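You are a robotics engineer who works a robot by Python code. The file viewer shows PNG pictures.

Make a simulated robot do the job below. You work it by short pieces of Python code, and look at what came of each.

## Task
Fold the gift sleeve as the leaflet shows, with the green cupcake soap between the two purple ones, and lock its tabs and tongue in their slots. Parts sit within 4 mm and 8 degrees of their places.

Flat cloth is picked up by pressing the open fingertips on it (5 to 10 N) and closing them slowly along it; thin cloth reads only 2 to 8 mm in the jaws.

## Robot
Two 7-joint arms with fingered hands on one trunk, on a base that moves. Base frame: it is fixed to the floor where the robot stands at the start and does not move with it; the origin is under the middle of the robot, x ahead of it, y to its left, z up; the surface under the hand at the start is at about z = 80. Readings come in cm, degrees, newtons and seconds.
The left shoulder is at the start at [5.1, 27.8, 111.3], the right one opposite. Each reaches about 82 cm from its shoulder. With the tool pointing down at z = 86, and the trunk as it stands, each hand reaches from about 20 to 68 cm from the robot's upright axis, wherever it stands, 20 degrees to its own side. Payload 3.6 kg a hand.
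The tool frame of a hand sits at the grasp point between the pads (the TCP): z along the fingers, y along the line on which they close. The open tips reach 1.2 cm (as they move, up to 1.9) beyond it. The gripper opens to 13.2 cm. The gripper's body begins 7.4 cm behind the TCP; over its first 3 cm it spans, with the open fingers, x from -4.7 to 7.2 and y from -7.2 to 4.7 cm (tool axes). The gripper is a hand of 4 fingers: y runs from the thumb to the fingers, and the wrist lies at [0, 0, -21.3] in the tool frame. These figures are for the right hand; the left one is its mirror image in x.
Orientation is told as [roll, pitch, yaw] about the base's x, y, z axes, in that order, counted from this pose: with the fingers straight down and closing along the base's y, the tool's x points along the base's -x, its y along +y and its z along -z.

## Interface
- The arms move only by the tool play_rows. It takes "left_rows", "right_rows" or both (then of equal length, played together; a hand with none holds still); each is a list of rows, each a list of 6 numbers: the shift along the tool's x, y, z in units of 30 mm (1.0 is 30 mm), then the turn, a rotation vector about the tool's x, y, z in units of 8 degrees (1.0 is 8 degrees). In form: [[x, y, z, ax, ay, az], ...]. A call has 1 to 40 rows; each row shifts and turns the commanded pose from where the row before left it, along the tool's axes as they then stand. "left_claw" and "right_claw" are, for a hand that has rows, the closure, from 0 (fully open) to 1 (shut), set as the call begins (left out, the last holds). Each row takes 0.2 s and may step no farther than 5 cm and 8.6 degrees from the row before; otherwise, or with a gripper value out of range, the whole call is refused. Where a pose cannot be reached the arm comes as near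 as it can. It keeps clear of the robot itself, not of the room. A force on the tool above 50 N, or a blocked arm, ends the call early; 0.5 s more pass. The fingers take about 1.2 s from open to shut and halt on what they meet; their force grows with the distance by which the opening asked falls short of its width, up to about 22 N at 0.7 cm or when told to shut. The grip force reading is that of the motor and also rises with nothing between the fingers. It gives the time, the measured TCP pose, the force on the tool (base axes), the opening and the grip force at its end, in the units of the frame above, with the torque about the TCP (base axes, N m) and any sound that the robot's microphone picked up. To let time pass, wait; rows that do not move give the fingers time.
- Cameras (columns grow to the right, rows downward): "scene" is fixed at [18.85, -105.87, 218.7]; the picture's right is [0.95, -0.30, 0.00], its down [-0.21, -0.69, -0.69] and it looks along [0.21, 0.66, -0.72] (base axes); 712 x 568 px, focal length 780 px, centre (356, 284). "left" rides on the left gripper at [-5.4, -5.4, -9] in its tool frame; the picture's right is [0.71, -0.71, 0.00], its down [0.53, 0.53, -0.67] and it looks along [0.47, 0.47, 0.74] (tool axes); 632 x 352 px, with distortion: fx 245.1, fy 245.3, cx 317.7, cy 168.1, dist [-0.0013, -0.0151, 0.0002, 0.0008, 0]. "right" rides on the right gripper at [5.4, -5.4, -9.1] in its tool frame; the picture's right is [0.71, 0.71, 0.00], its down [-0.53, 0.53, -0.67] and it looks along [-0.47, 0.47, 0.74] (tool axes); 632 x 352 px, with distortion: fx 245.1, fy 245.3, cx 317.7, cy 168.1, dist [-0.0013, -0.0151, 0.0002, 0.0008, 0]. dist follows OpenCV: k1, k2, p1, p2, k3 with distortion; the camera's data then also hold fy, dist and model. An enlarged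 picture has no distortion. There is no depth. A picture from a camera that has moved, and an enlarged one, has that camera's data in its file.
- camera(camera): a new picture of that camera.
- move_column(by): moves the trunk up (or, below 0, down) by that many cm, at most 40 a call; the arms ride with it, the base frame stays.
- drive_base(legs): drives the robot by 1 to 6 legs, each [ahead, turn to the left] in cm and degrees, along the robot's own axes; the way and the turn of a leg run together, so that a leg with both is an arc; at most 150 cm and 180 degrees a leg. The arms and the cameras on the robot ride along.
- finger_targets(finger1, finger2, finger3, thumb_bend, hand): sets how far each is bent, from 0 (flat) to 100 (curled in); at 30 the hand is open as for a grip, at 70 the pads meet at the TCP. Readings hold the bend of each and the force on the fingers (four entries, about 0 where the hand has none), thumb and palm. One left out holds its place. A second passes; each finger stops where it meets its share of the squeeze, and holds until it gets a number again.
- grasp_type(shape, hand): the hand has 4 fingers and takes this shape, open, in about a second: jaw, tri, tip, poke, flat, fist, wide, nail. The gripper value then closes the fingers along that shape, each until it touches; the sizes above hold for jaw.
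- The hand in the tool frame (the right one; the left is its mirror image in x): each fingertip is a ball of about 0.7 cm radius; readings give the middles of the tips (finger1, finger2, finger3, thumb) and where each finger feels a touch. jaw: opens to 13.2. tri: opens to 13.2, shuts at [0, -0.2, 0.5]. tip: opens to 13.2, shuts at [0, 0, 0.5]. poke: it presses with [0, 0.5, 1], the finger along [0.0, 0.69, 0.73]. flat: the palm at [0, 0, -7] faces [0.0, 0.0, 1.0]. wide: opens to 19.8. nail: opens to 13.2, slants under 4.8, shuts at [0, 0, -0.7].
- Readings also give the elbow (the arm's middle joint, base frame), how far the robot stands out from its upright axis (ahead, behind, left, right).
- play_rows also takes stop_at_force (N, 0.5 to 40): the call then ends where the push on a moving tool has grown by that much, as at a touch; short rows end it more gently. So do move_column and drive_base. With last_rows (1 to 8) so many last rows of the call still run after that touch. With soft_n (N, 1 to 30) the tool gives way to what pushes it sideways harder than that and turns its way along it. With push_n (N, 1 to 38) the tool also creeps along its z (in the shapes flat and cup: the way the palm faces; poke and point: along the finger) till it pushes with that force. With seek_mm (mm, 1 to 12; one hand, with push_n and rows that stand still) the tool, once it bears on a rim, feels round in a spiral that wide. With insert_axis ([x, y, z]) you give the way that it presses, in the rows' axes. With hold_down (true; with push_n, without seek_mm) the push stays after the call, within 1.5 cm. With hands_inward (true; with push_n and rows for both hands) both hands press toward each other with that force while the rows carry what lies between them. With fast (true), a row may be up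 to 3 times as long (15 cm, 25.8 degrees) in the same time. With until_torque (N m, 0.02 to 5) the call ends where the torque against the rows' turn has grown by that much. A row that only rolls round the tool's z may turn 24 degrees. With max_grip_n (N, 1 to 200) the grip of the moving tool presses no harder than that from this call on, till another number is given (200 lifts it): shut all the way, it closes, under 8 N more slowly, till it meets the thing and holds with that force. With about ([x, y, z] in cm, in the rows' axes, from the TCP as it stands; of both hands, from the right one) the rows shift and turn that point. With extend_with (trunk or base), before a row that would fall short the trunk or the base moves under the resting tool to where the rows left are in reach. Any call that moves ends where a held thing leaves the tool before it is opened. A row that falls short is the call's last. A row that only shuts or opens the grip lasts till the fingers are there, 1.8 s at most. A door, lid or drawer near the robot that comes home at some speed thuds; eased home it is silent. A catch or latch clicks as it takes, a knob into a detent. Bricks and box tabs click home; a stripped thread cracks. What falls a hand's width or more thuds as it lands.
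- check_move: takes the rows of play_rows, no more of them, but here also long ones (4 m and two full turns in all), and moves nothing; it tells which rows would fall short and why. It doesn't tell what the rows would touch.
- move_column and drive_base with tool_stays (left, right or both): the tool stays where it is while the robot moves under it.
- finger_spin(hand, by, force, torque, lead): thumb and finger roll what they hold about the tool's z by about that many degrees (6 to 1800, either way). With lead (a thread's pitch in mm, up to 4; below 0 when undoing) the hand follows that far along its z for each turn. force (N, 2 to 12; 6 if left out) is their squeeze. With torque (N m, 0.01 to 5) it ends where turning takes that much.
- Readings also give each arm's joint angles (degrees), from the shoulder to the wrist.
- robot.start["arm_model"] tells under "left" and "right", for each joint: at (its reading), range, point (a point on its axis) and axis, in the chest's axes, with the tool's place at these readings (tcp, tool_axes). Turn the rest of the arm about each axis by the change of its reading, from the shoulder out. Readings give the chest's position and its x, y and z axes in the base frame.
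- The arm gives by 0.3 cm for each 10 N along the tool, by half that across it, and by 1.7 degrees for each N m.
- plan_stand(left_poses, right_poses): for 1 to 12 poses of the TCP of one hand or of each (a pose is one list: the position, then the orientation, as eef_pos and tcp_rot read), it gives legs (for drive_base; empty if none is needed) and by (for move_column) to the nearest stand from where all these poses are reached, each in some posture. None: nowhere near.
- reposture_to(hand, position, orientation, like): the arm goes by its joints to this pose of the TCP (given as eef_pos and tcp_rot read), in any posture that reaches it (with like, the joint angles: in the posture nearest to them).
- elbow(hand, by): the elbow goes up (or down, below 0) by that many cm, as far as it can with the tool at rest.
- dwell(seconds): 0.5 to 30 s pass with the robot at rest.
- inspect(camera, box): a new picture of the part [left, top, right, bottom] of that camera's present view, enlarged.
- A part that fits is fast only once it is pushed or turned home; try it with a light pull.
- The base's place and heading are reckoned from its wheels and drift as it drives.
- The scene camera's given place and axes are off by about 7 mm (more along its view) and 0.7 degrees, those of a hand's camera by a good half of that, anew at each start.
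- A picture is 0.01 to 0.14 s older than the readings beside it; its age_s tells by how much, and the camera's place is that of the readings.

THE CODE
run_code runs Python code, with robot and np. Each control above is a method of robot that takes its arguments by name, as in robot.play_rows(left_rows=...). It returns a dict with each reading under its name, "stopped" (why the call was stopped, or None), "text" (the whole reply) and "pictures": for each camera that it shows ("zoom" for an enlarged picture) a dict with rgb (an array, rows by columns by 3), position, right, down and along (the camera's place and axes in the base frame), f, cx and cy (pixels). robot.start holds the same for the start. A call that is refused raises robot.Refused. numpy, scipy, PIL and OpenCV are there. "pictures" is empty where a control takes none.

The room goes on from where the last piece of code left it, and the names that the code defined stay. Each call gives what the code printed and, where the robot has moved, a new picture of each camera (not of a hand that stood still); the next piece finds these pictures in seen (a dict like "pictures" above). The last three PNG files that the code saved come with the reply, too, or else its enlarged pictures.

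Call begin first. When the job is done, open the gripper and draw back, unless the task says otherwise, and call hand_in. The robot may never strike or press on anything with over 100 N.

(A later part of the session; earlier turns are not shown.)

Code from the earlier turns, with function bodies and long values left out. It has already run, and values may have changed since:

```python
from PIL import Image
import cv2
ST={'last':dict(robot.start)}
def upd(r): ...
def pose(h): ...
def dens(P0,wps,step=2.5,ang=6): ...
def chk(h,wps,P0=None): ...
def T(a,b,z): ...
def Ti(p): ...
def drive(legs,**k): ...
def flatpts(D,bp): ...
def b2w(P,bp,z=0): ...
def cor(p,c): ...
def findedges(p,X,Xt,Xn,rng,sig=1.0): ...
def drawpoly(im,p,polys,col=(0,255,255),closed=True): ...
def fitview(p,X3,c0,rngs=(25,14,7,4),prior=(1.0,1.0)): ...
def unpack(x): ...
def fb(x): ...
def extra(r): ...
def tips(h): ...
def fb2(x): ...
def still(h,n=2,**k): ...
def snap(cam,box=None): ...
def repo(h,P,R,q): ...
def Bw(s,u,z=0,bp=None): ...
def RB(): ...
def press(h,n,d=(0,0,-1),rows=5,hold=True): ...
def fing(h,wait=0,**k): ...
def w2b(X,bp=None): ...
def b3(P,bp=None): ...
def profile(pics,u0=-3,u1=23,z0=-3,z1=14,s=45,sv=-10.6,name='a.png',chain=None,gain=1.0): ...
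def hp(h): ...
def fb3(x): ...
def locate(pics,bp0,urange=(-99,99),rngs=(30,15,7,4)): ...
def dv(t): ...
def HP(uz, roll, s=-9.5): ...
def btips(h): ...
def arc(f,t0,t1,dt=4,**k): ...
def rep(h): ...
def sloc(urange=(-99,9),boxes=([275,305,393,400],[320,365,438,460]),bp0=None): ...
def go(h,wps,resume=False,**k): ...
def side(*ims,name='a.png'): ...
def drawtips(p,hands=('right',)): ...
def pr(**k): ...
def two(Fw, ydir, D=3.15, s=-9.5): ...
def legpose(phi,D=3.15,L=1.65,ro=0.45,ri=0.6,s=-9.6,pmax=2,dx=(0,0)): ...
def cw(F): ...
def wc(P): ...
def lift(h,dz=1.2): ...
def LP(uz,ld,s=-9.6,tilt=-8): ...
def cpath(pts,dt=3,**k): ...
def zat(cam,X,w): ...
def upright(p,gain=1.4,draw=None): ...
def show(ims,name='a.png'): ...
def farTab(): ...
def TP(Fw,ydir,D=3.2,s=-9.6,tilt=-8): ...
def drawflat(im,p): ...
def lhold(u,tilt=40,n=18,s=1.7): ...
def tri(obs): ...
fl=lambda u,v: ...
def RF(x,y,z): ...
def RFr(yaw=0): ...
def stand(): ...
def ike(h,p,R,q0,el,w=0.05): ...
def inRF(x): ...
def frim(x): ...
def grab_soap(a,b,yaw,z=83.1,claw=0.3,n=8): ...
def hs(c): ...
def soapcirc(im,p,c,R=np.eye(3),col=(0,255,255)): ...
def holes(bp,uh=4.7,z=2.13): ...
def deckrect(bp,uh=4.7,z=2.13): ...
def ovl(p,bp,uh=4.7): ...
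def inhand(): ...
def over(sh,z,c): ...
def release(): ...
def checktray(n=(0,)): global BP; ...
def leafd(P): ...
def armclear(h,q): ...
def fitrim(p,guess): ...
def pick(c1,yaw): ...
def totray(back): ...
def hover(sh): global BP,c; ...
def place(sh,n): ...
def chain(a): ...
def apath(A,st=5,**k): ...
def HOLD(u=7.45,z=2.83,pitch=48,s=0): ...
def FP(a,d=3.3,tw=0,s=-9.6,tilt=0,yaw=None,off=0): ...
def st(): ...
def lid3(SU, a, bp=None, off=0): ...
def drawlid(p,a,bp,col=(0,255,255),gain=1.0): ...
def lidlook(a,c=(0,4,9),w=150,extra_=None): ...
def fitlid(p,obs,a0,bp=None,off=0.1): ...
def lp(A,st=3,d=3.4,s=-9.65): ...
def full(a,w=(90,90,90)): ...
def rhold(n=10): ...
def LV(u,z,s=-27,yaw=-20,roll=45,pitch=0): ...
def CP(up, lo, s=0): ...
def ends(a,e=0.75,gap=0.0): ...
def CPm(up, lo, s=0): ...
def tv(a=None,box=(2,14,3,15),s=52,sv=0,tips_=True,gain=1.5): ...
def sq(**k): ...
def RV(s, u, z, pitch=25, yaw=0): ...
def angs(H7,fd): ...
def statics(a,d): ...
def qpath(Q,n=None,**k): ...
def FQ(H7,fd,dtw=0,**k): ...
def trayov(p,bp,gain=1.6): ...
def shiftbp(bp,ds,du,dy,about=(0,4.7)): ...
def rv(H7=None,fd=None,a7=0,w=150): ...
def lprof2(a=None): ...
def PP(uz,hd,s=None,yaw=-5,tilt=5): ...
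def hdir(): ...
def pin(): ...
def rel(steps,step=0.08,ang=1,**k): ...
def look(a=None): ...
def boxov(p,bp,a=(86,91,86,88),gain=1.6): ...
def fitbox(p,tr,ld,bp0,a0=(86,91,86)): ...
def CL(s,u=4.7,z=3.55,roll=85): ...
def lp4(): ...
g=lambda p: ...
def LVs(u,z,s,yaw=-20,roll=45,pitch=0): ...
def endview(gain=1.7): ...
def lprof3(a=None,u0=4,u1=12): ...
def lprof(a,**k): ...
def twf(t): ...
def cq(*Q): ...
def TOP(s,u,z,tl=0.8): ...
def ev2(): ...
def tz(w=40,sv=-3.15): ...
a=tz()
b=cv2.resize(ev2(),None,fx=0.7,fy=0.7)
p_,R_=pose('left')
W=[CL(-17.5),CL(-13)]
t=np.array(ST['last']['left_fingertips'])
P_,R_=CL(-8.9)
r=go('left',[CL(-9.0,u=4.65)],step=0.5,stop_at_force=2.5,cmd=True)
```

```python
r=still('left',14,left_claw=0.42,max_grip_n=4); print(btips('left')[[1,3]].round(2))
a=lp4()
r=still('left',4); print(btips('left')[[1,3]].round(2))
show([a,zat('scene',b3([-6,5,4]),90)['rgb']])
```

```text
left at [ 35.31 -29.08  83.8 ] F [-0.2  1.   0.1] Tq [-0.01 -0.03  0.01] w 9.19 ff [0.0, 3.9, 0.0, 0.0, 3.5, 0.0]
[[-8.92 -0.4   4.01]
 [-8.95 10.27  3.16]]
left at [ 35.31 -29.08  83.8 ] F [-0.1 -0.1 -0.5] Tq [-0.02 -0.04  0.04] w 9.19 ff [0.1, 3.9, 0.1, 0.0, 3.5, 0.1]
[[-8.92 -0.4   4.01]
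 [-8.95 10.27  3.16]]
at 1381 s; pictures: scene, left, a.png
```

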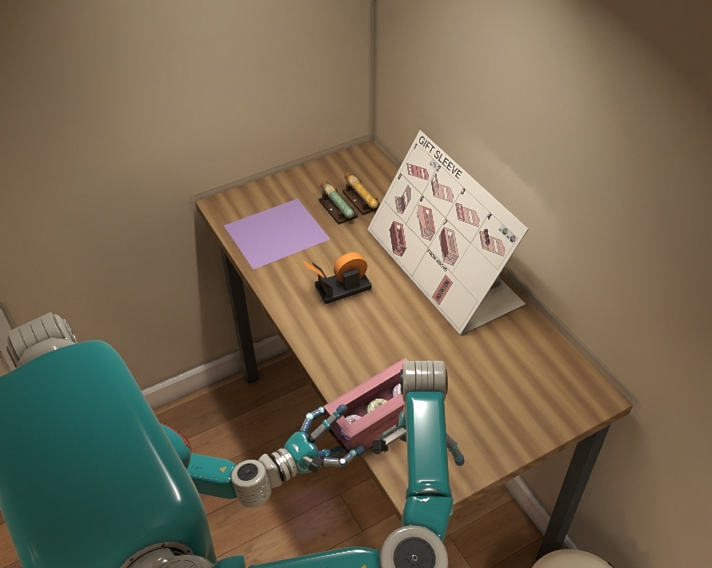

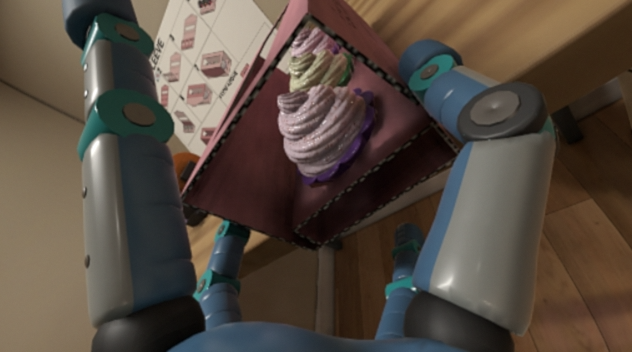

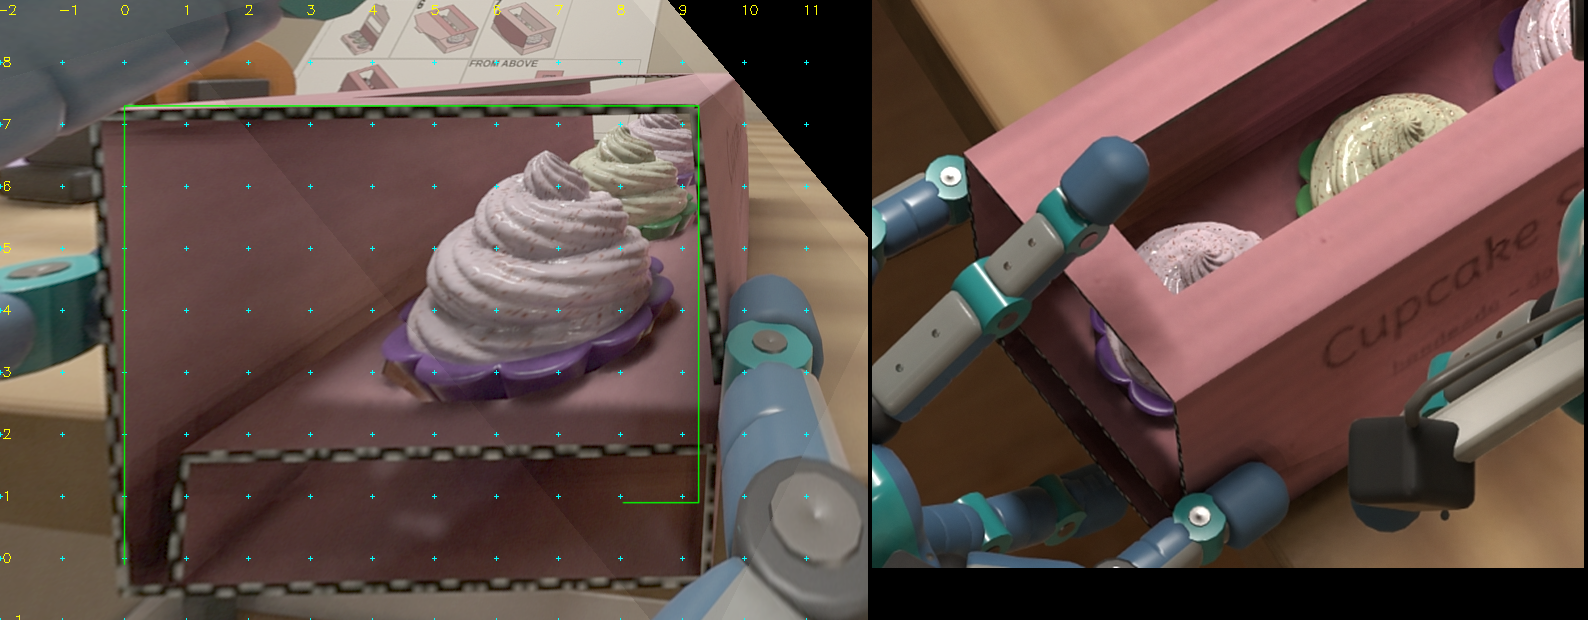

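```python
r=still('left',10,left_claw=0.1)
r=go('left',[CL(-9.0,u=4.8,z=4.3,roll=76)],step=0.3,ang=2,cmd=True,stop_at_force=2.5); print(btips('left').round(2))
r=still('left',14,left_claw=0.29,max_grip_n=4); print(btips('left')[[1,3]].round(2))
a=lp4()
show([a,zat('scene',b3([-6,5,4]),90)['rgb']])
```

```text
left at [ 35.3 -29.1  83.8] F [-0.1 -0.4 -0.3] Tq [ 0.02 -0.    0.  ] w 11.9 ff [0.0, 0.0, 0.0, 0.0, 0.1, 0.0]
left at [ 35.08 -29.17  84.52] err [-0.23  0.03  0.02] [ 0.22 -0.2  -0.18] F [-0.2 -0.8  0.2] w 11.9 ff [0.0, 0.1, 0.0, 0.0, 0.0, 0.1]
[[-10.42   7.04  13.32]
 [ -9.2   -1.69   5.92]
 [-10.55   2.42  -4.81]
 [ -9.19  11.14   2.66]]
left at [ 35.08 -29.16  84.52] F [1.3 0.6 0.8] Tq [-0.05 -0.01  0.03] w 9.89 ff [0.0, 3.3, 0.1, 0.0, 3.3, 0.0]
[[-9.18 -0.61  5.65]
 [-9.18 10.19  2.97]]
at 1389 s; pictures: scene, left, a.png
```

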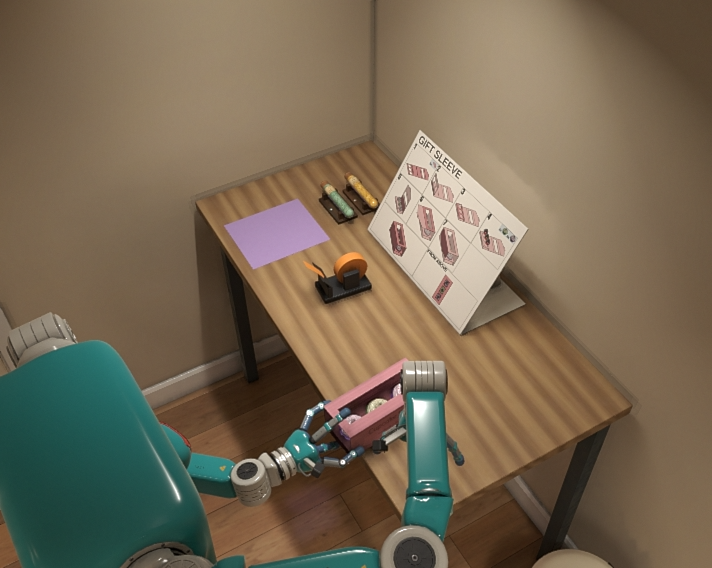

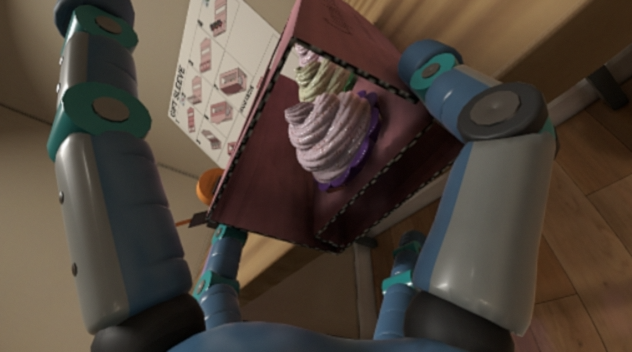

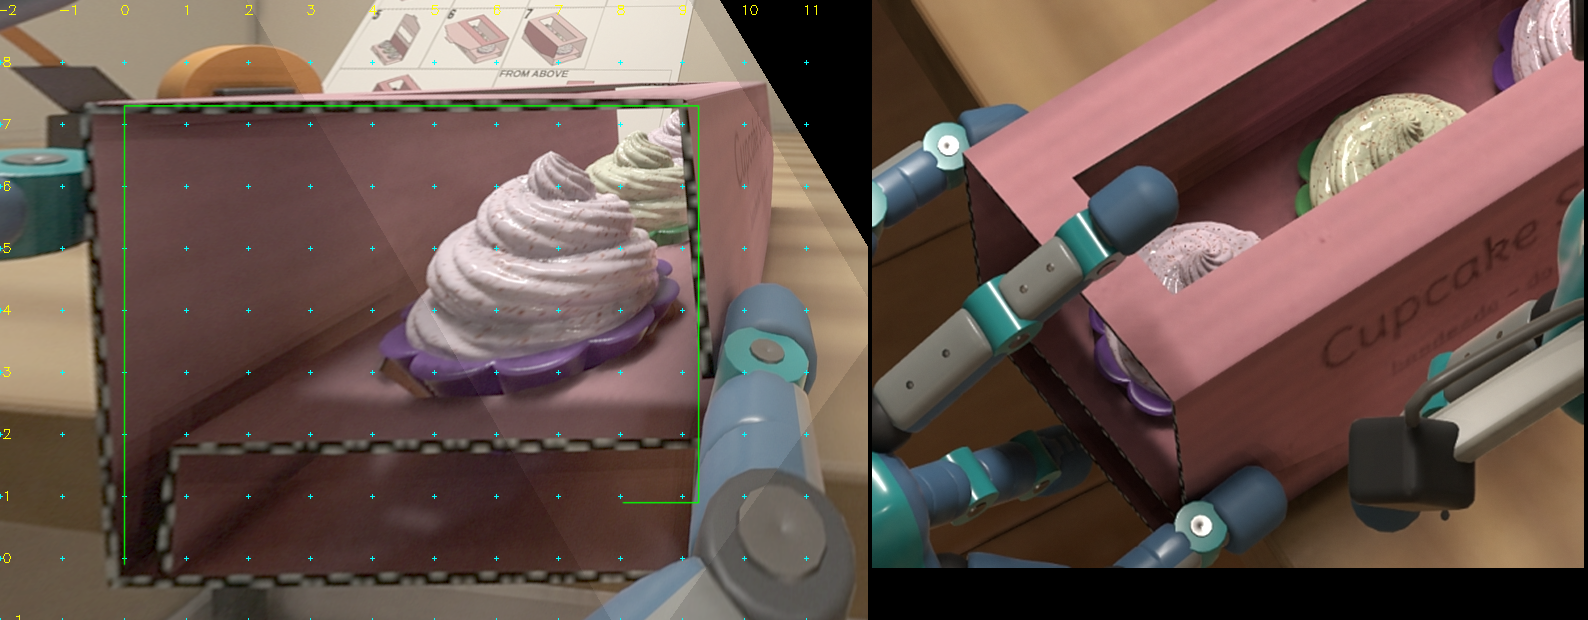

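```python
r=still('left',12,left_claw=0.30,max_grip_n=6); print(btips('left')[[1,3]].round(2), r['left_touch'])
a=lp4()
show([a,zat('scene',b3([-6,5,4]),90)['rgb']])
```

```text
left at [ 35.08 -29.15  84.52] F [-0.6  1.1 -0.6] Tq [-0.08 -0.04  0.07] w 10.39 ff [0.0, 5.4, 0.0, 0.0, 5.3, 0.0]
[[-9.18 -0.62  5.66]
 [-9.21 10.01  2.89]] [None, [-0.15, 5.04, 0.59], None, [0.15, -5.08, 0.57]]
at 1392 s; pictures: scene, left, a.png
```

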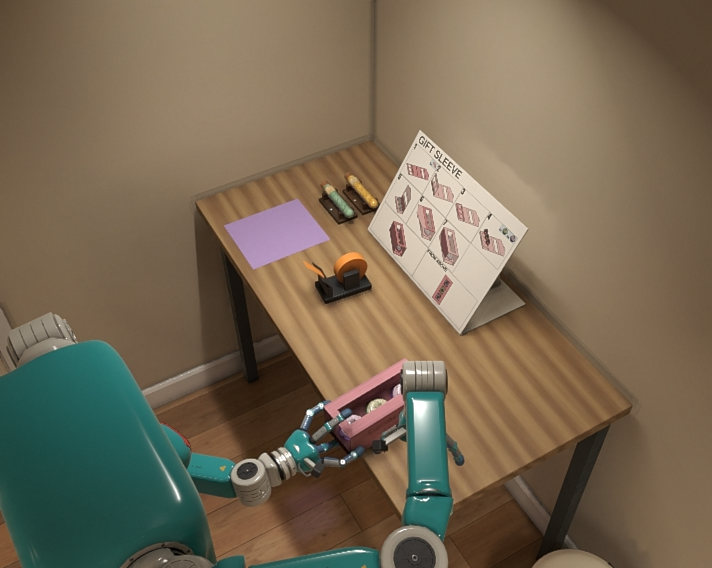

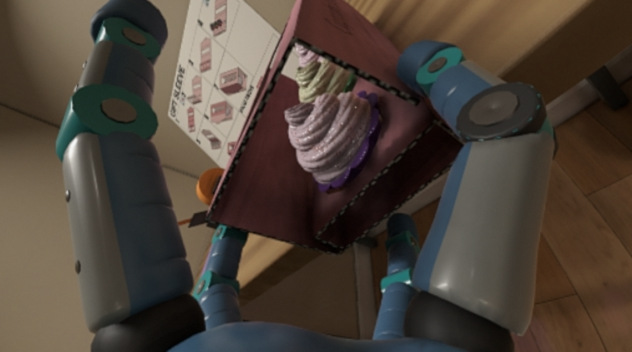

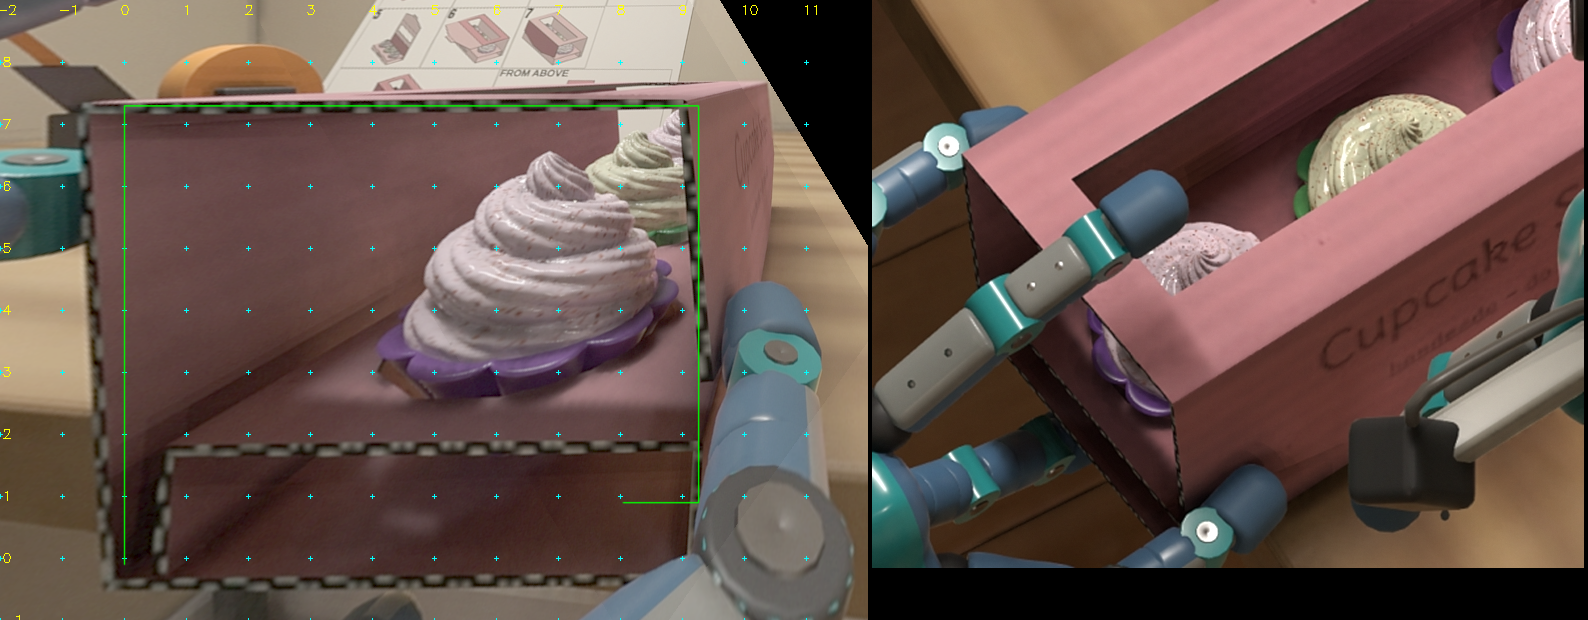

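```python
r=still('left',10,left_claw=0.05)
r=go('left',[CL(-8.7,u=4.7,z=4.75,roll=70.5)],step=0.3,ang=2,cmd=True,stop_at_force=2.5); print(btips('left').round(2), Ti(pose('left')[0]+np.array(ST['last']['left_fingertips'])@pose('left')[1].T).round(1))
a0=lp4()
r=still('left',16,left_claw=0.28,max_grip_n=6); print(btips('left')[[1,3]].round(2), r['left_touch'])
a=lp4()
show([a0,a])
```

```text
left at [ 35.05 -29.17  84.53] F [-0.9 -0.   0.3] Tq [-0.01  0.   -0.01] w 12.52 ff [0.1, 0.0, 0.1, 0.0, 0.1, 0.0]
left at [ 35.45 -29.15  85.03] err [-0.15 -0.07  0.08] [-0.    0.03 -0.25] F [0.9 0.4 0.4] w 12.52 ff [0.0, 0.0, 0.0, 0.1, 0.1, 0.0]
[[-10.26   7.93  13.88]
 [ -8.85  -1.7    7.17]
 [-10.28   1.52  -4.15]
 [ -8.93  11.26   2.49]] [[ 34.9 -32.4  94.1]
 [ 35.3 -22.7  87.4]
 [ 34.2 -26.   76.1]
 [ 36.5 -35.6  82.7]]
left at [ 35.46 -29.14  85.04] F [ 0.1  0.1 -0.2] Tq [ 0.01 -0.01  0.02] w 10.34 ff [0.0, 4.4, 0.1, 0.0, 4.0, 0.0]
[[-8.91 -0.35  6.57]
 [-8.83 10.24  2.95]] [None, [-0.22, 4.87, 0.52], None, [0.11, -5.36, 0.57]]
at 1400 s; pictures: scene, left, a.png
```

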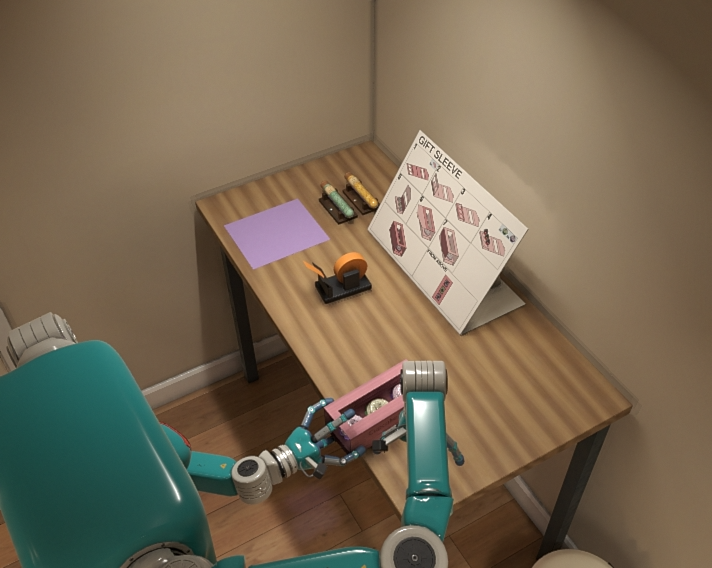

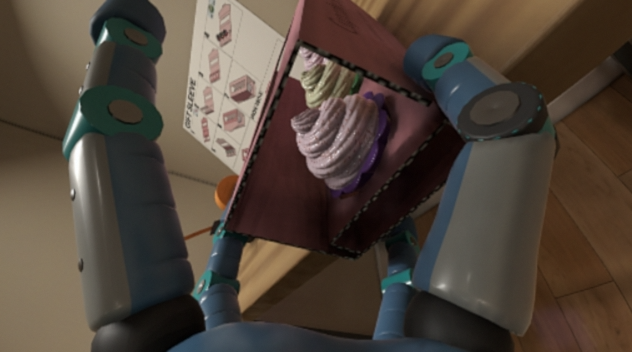

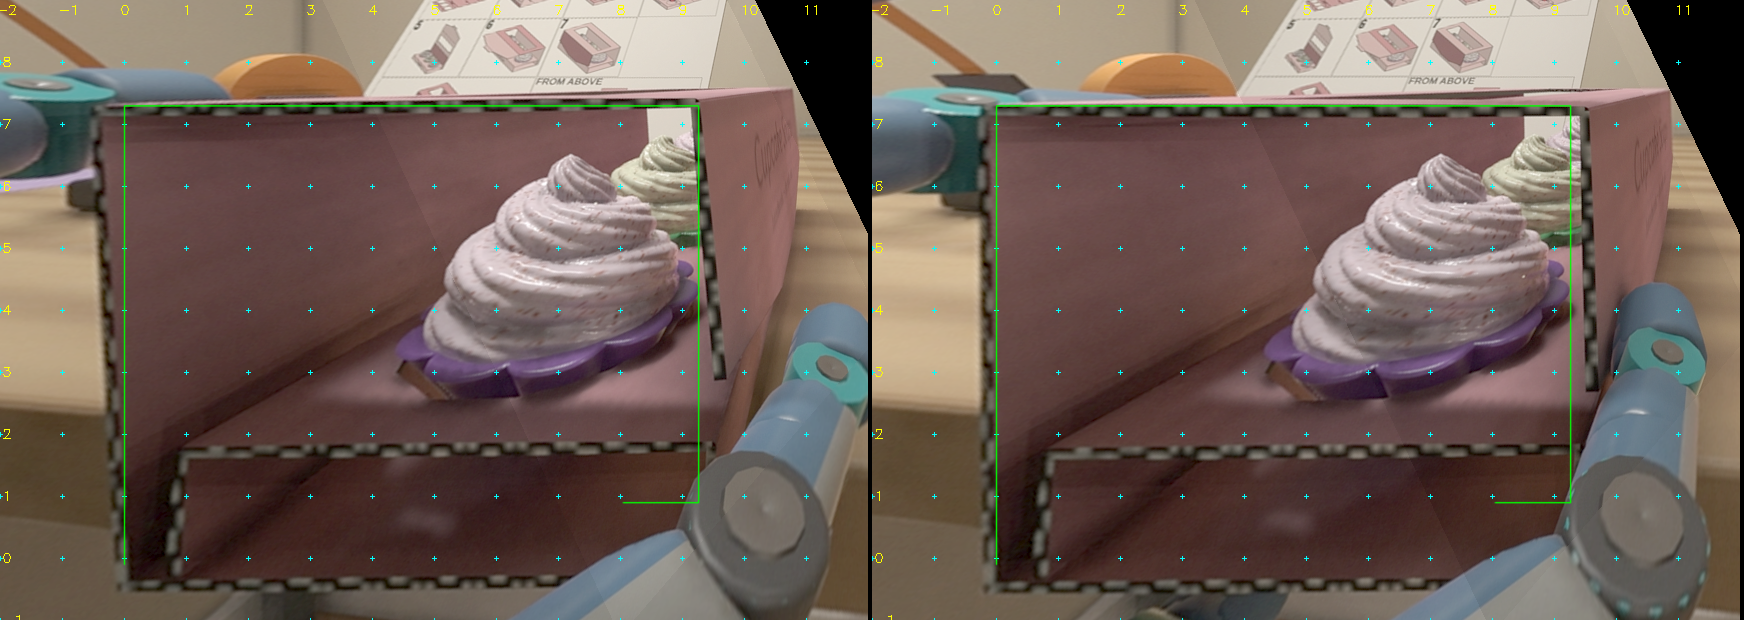

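```python
r=still('left',10,left_claw=0.08)
upd(robot.dwell(seconds=3))
b=lp4(); show([a,b])
```

```text
left at [ 35.44 -29.16  85.04] F [ 0.7 -0.4  0.4] Tq [0.   0.02 0.01] w 12.22 ff [0.1, 0.1, 0.1, 0.0, 0.1, 0.0]
at 1406 s; pictures: scene, left, a.png
```

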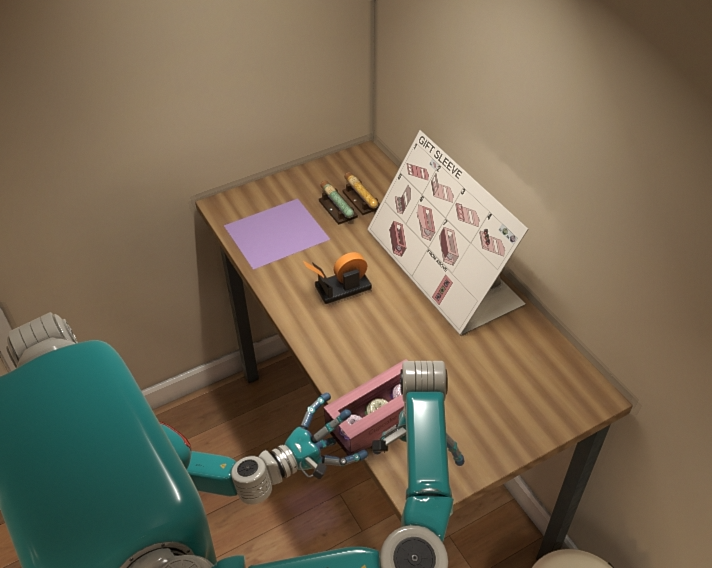

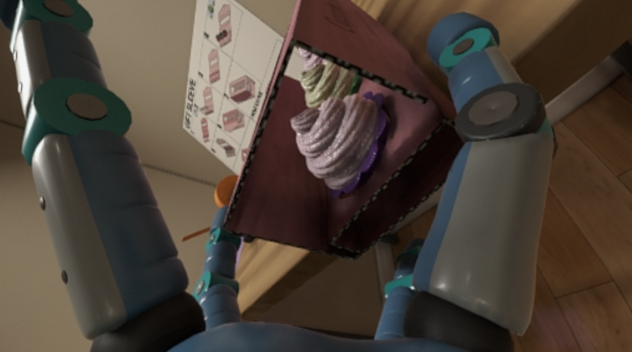

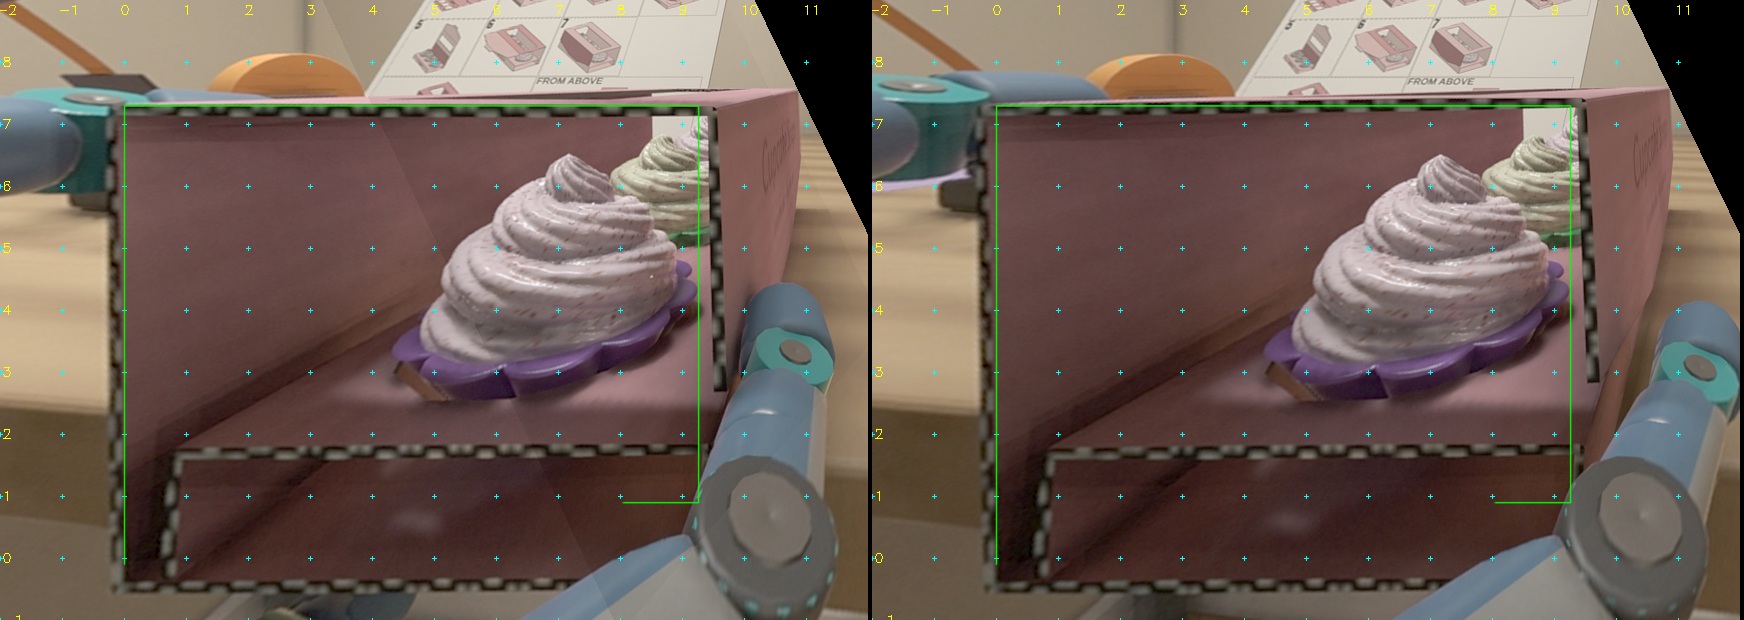

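```python
r=still('left',16,left_claw=0.288,max_grip_n=6); print(btips('left')[[1,3]].round(2))
a=lp4()
r=still('left',10,left_claw=0.08)
p_,R_=pose('left'); r=go('left',[(p_+RB()@T(-8.5,0,0),R_)],step=0.8,stop_at_force=3)
W=LVs(5.5,3.0,-30,yaw=-24)
print([w2b(P_+np.array(ST['last']['left_fingertips'])@R_.T)[:,0].max().round(1) for P_,R_ in dens(pose('left'),[W],4,10)])
r=go('left',[W],step=1.2,ang=5,stop_at_force=3); upd(robot.dwell(seconds=1))
show([cv2.resize(a,None,fx=0.6,fy=0.6),cv2.resize(ev2(),None,fx=0.85,fy=0.85),tz()])
```

```text
left at [ 35.46 -29.14  85.04] F [-0.2  0.2 -0.1] Tq [-0.02  0.    0.01] w 10.54 ff [0.0, 4.3, 0.0, 0.0, 4.0, 0.1]
[[-8.73 -0.41  6.69]
 [-8.74 10.13  2.92]]
left at [ 35.44 -29.16  85.04] F [ 0.4 -0.6  0.1] Tq [ 0.01 -0.02  0.  ] w 12.18 ff [0.1, 0.0, 0.0, 0.0, 0.0, 0.0]
left at [ 27.09 -29.86  85.03] err [ 0.12  0.1  -0.01] [-0.01  0.07 -0.29] F [ 0.2  0.6 -0.7] w 12.18 ff [0.0, 0.1, 0.0, 0.0, 0.0, 0.1]
front-most tip s -16.1
[np.float64(-16.9), np.float64(-16.6), np.float64(-16.4), np.float64(-16.3)]
left at [ 25.86 -27.63  83.14] err [-0.07 -0.15 -0.06] [ 0.14 -0.2   0.29] F [-0.4 -0.2  0.1] w 12.18 ff [0.0, 0.1, 0.1, 0.1, 0.0, 0.0]
at 1420 s; pictures: scene, left, a.png
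```

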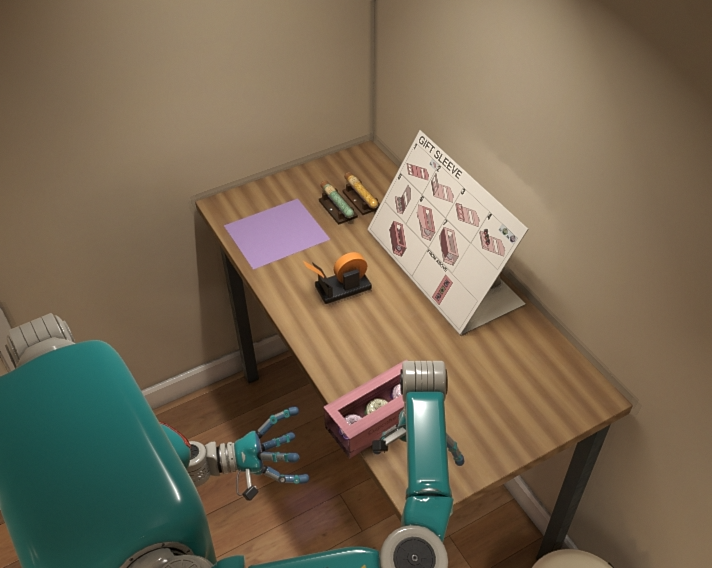

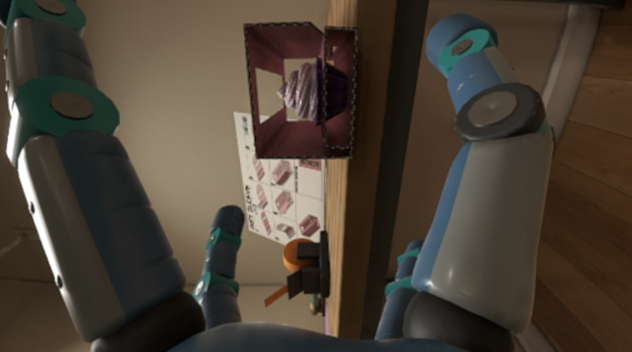

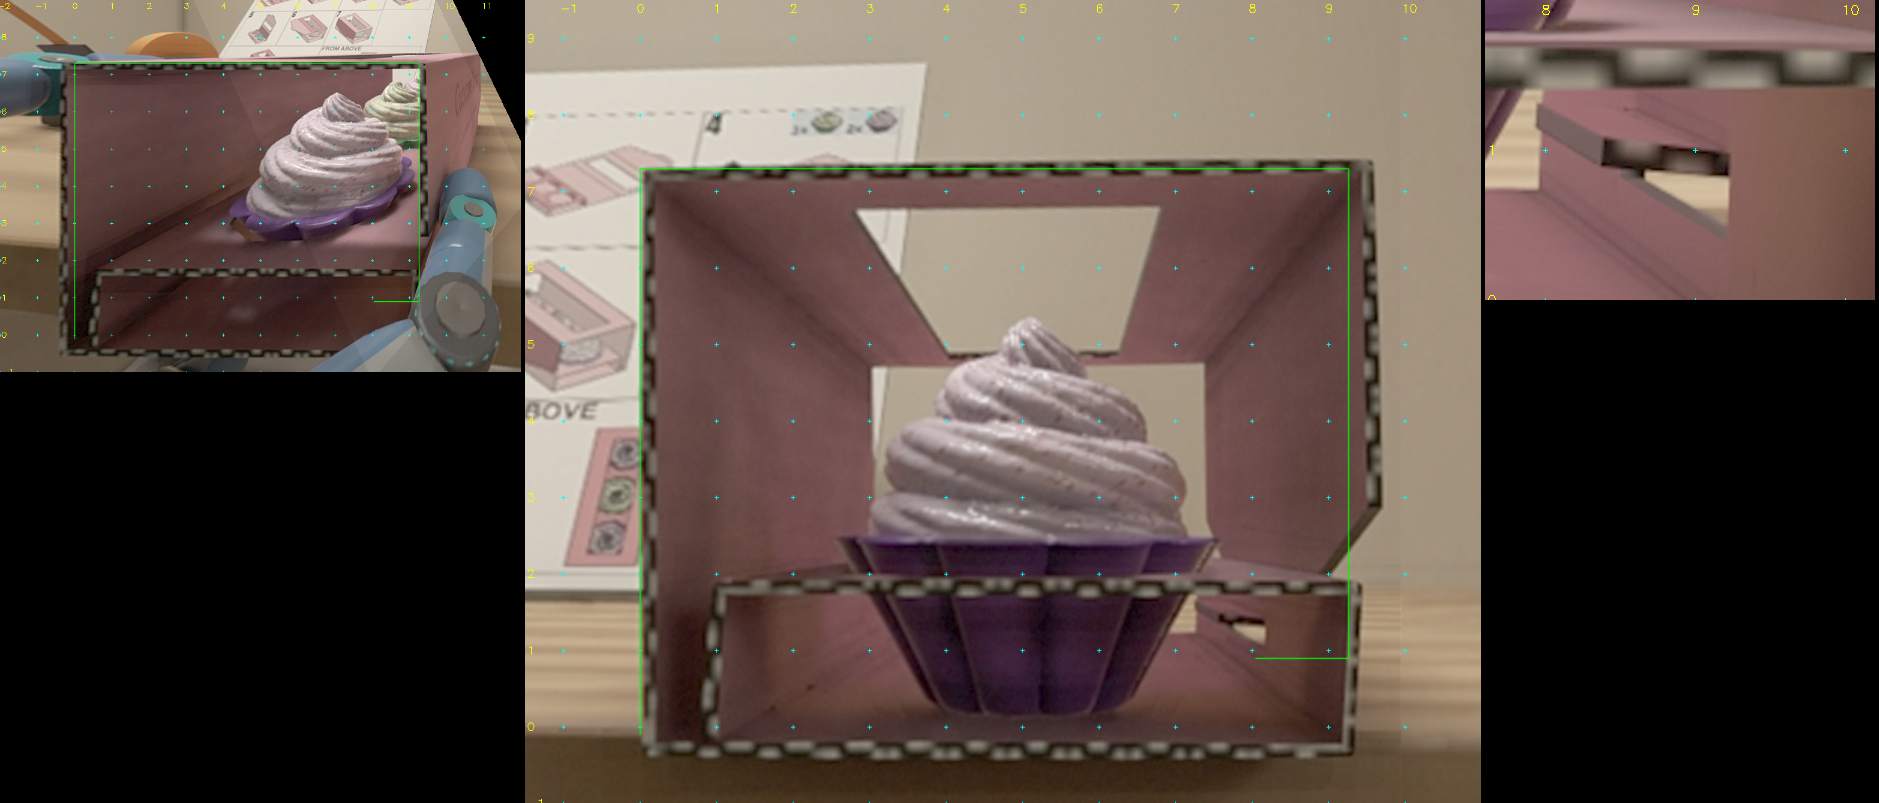

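```python
def tzavg(n=4,w=100,s=300,sv=-3.0):
    acc=[]
    for i in range(n):
        p=zat('left',b3([sv,8.8,1.0]),w+i)
        acc.append(profile([p],u0=7.9,u1=9.9,z0=0.2,z1=1.8,s=s,sv=sv,gain=2.0,name=None).astype(float))
    return np.mean(acc,0).astype(np.uint8)
im=tzavg(w=60); Image.fromarray(cv2.resize(im,None,fx=2,fy=2,interpolation=cv2.INTER_CUBIC)).save('a.png'); print(im.shape)
```

```text
(480, 600, 3)
at 1420 s; pictures: a.png
```

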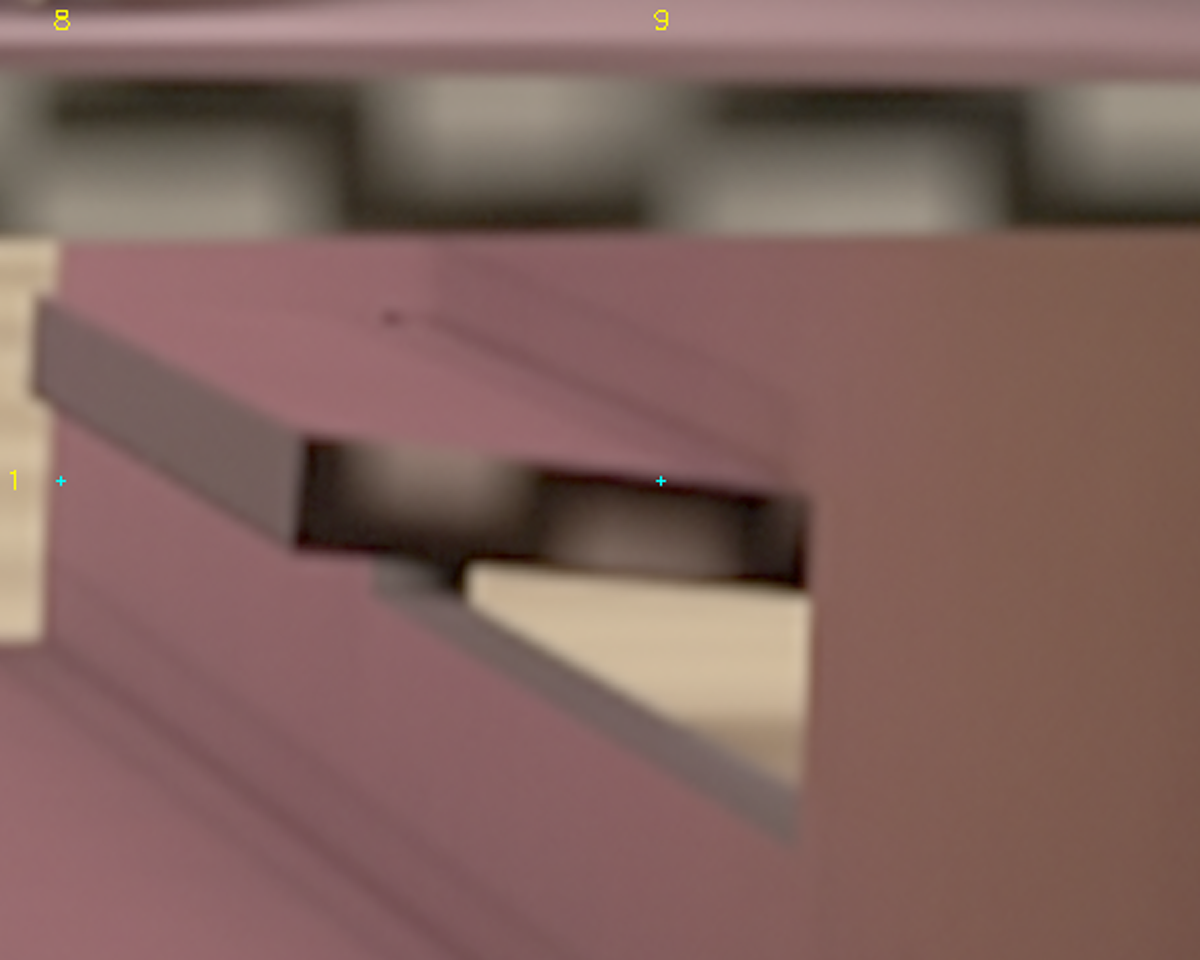

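```python
r=drive([[2.5,0]]); print(stand(), btips('left').round(1))
r=still('right',8,right_claw=0.18)
r=chk('right',[TOP(-3.6,20,16),TOP(-3.6,4.7,13.5),TOP(-3.6,4.7,7.9),TOP(2,4.7,7.9),TOP(2,4.7,10),TOP(-2,4.7,15)])
r=go('right',[TOP(-3.6,20,16),TOP(-3.6,4.7,13.5,tl=0.8),TOP(-3.6,4.7,9.2,tl=0.8)],step=1.2,ang=4,stop_at_force=3); still('right',3); print(btips('right').round(2))
show([cv2.resize(ev2(),None,fx=0.8,fy=0.8)])
```

```text
None [-2.08, -33.93, 16.1] [58.2, 26.1, 42.5, 47.6]
(np.float64(-9.317447989713523), np.float64(-32.691840923370826), 3.700000000000001) [[-19.8   8.1   9.7]
 [-13.9  -1.8   7.7]
 [-14.1  -4.2  -3.8]
 [-17.6   6.8  -1.9]]
right at [ 43.36 -47.84  96.56] F [0.5 0.1 0.1] Tq [ 0.   -0.03  0.02] w 10.66 ff [0.0, 0.1, 0.0, 0.0, 0.1, 0.0]
every row is in reach
right fingertips at the last pose, as now bent (base frame): [[42.4, -15.7, 95.1], [50.5, -13.2, 95.2], [53.2, -21.3, 95.3], [45.0, -23.9, 95.3]]
right at [ 41.12 -28.66  90.  ] err [-0.06 -0.12  0.1 ] [-0.13  0.06  0.24] F [-0.3  0.6 -0.2] w 10.66 ff [0.1, 0.1, 0.1, 0.1, 0.0, 0.0]
right at [ 41.11 -28.66  90.02] F [0.1 0.4 0.6] Tq [ 0.06 -0.01 -0.02] w 10.66 ff [0.0, 0.0, 0.0, 0.1, 0.0, 0.0]
[[-8.02  0.57  9.18]
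 [ 0.49  0.52  9.22]
 [ 0.69  9.09  9.36]
 [-8.03  9.11  9.39]]
at 1434 s; pictures: scene, right, left, a.png
```

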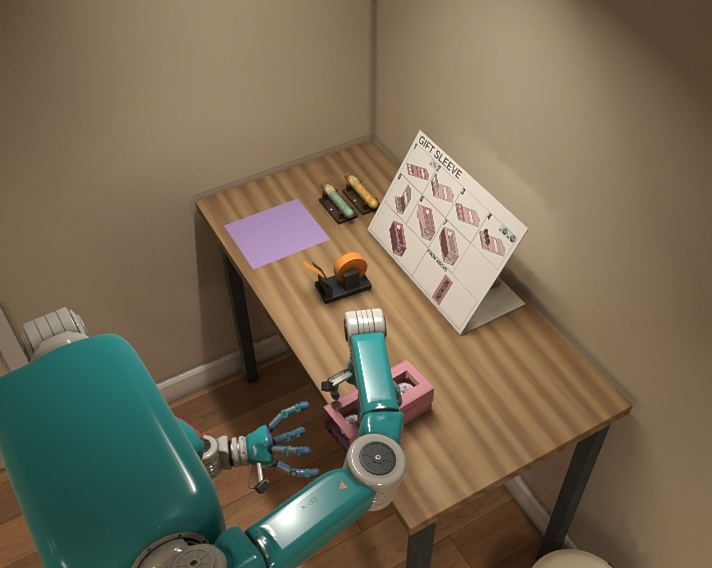

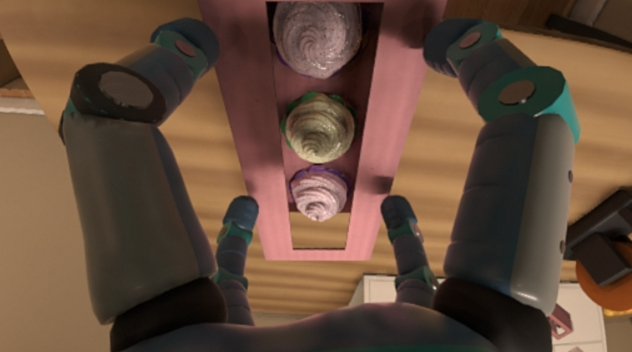

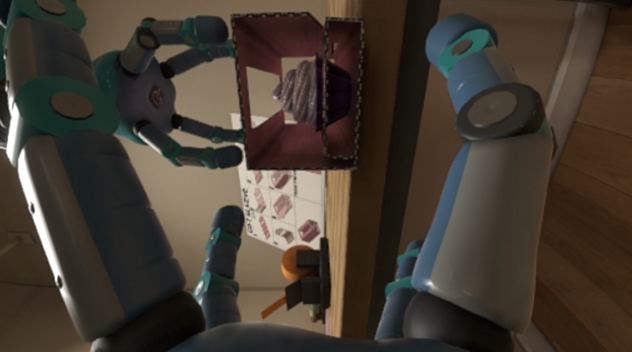

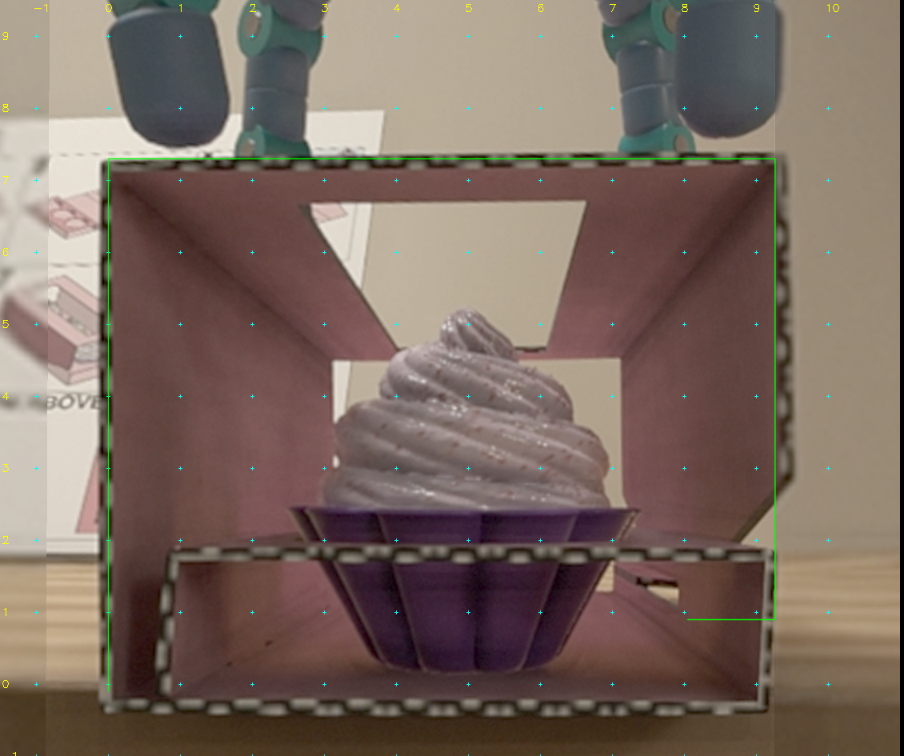

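```python
r=go('right',[TOP(-3.6,4.7,8.4,tl=0.5)],step=0.15,ang=1,cmd=True,stop_at_force=2.5,quiet=True)
r=go('right',[TOP(-3.6,4.7,7.88,tl=0.5)],step=0.05,ang=1,cmd=True,stop_at_force=4); still('right',3); print(btips('right').round(2))
r=go('right',[TOP(-2.2,4.7,7.88,tl=0.5)],step=0.15,ang=1,cmd=True,stop_at_force=6); still('right',3); print(btips('right').round(2))
show([cv2.resize(ev2(),None,fx=0.8,fy=0.8)])
```

```text
STOPPED: stopped in row 9 (right hand): the force on the tool changed by as much as was asked; the commanded pose now lies on the row's line, as far along as the tool got
right p [46.34, -19.09, 88.88] rot [-0.1, -0.4, -26.9] F [0.4, -0.5, 2.6] w 10.66 ff [1.5, 0.2, 0.7, 0.1, 0.1, 0.1]
  > right joints allow a turn about the tool's z of: [160.0, -190.0]
  > stopped in row 9 (right hand): the force on the tool changed by as much as was asked; the commanded pose now lies on the row's line, as far along as the tool got
right at [ 41.16 -28.6   88.88] err [-0.01 -0.05  0.3 ] [ 0.17 -0.2   0.25] F [ 0.3 -0.6  2.6] w 10.66 ff [1.5, 0.2, 0.7, 0.1, 0.1, 0.1]
  > stopped in row 9 (right hand): the force on the tool changed by as much as was asked; the commanded pose now lies on the row's line, as far along as the tool got
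right at [ 41.17 -28.6   88.88] F [-0.7 -0.9  1.5] Tq [0.03 0.03 0.02] w 10.83 ff [1.2, 0.4, 0.5, 0.1, 0.0, 0.0]
[[-7.95  0.45  8.1 ]
 [ 0.71  0.44  8.24]
 [ 0.77  9.03  8.2 ]
 [-7.96  9.06  8.19]]
right at [ 42.46 -28.37  88.84] err [-0.11  0.04  0.26] [ 0.08  0.01 -0.05] F [-0.3 -1.3  5.4] w 10.82 ff [4.1, 0.1, 1.6, 0.1, 0.1, 0.0]
right at [ 42.64 -28.39  88.84] F [-1.6  0.2  5.7] Tq [0.21 0.13 0.03] w 10.82 ff [3.8, 1.9, 0.3, 0.0, 0.0, 0.0]
[[-6.42  0.32  8.09]
 [ 2.23  0.4   8.19]
 [ 2.22  8.99  8.14]
 [-6.51  8.96  8.16]]
at 1442 s; pictures: scene, right, a.png
```

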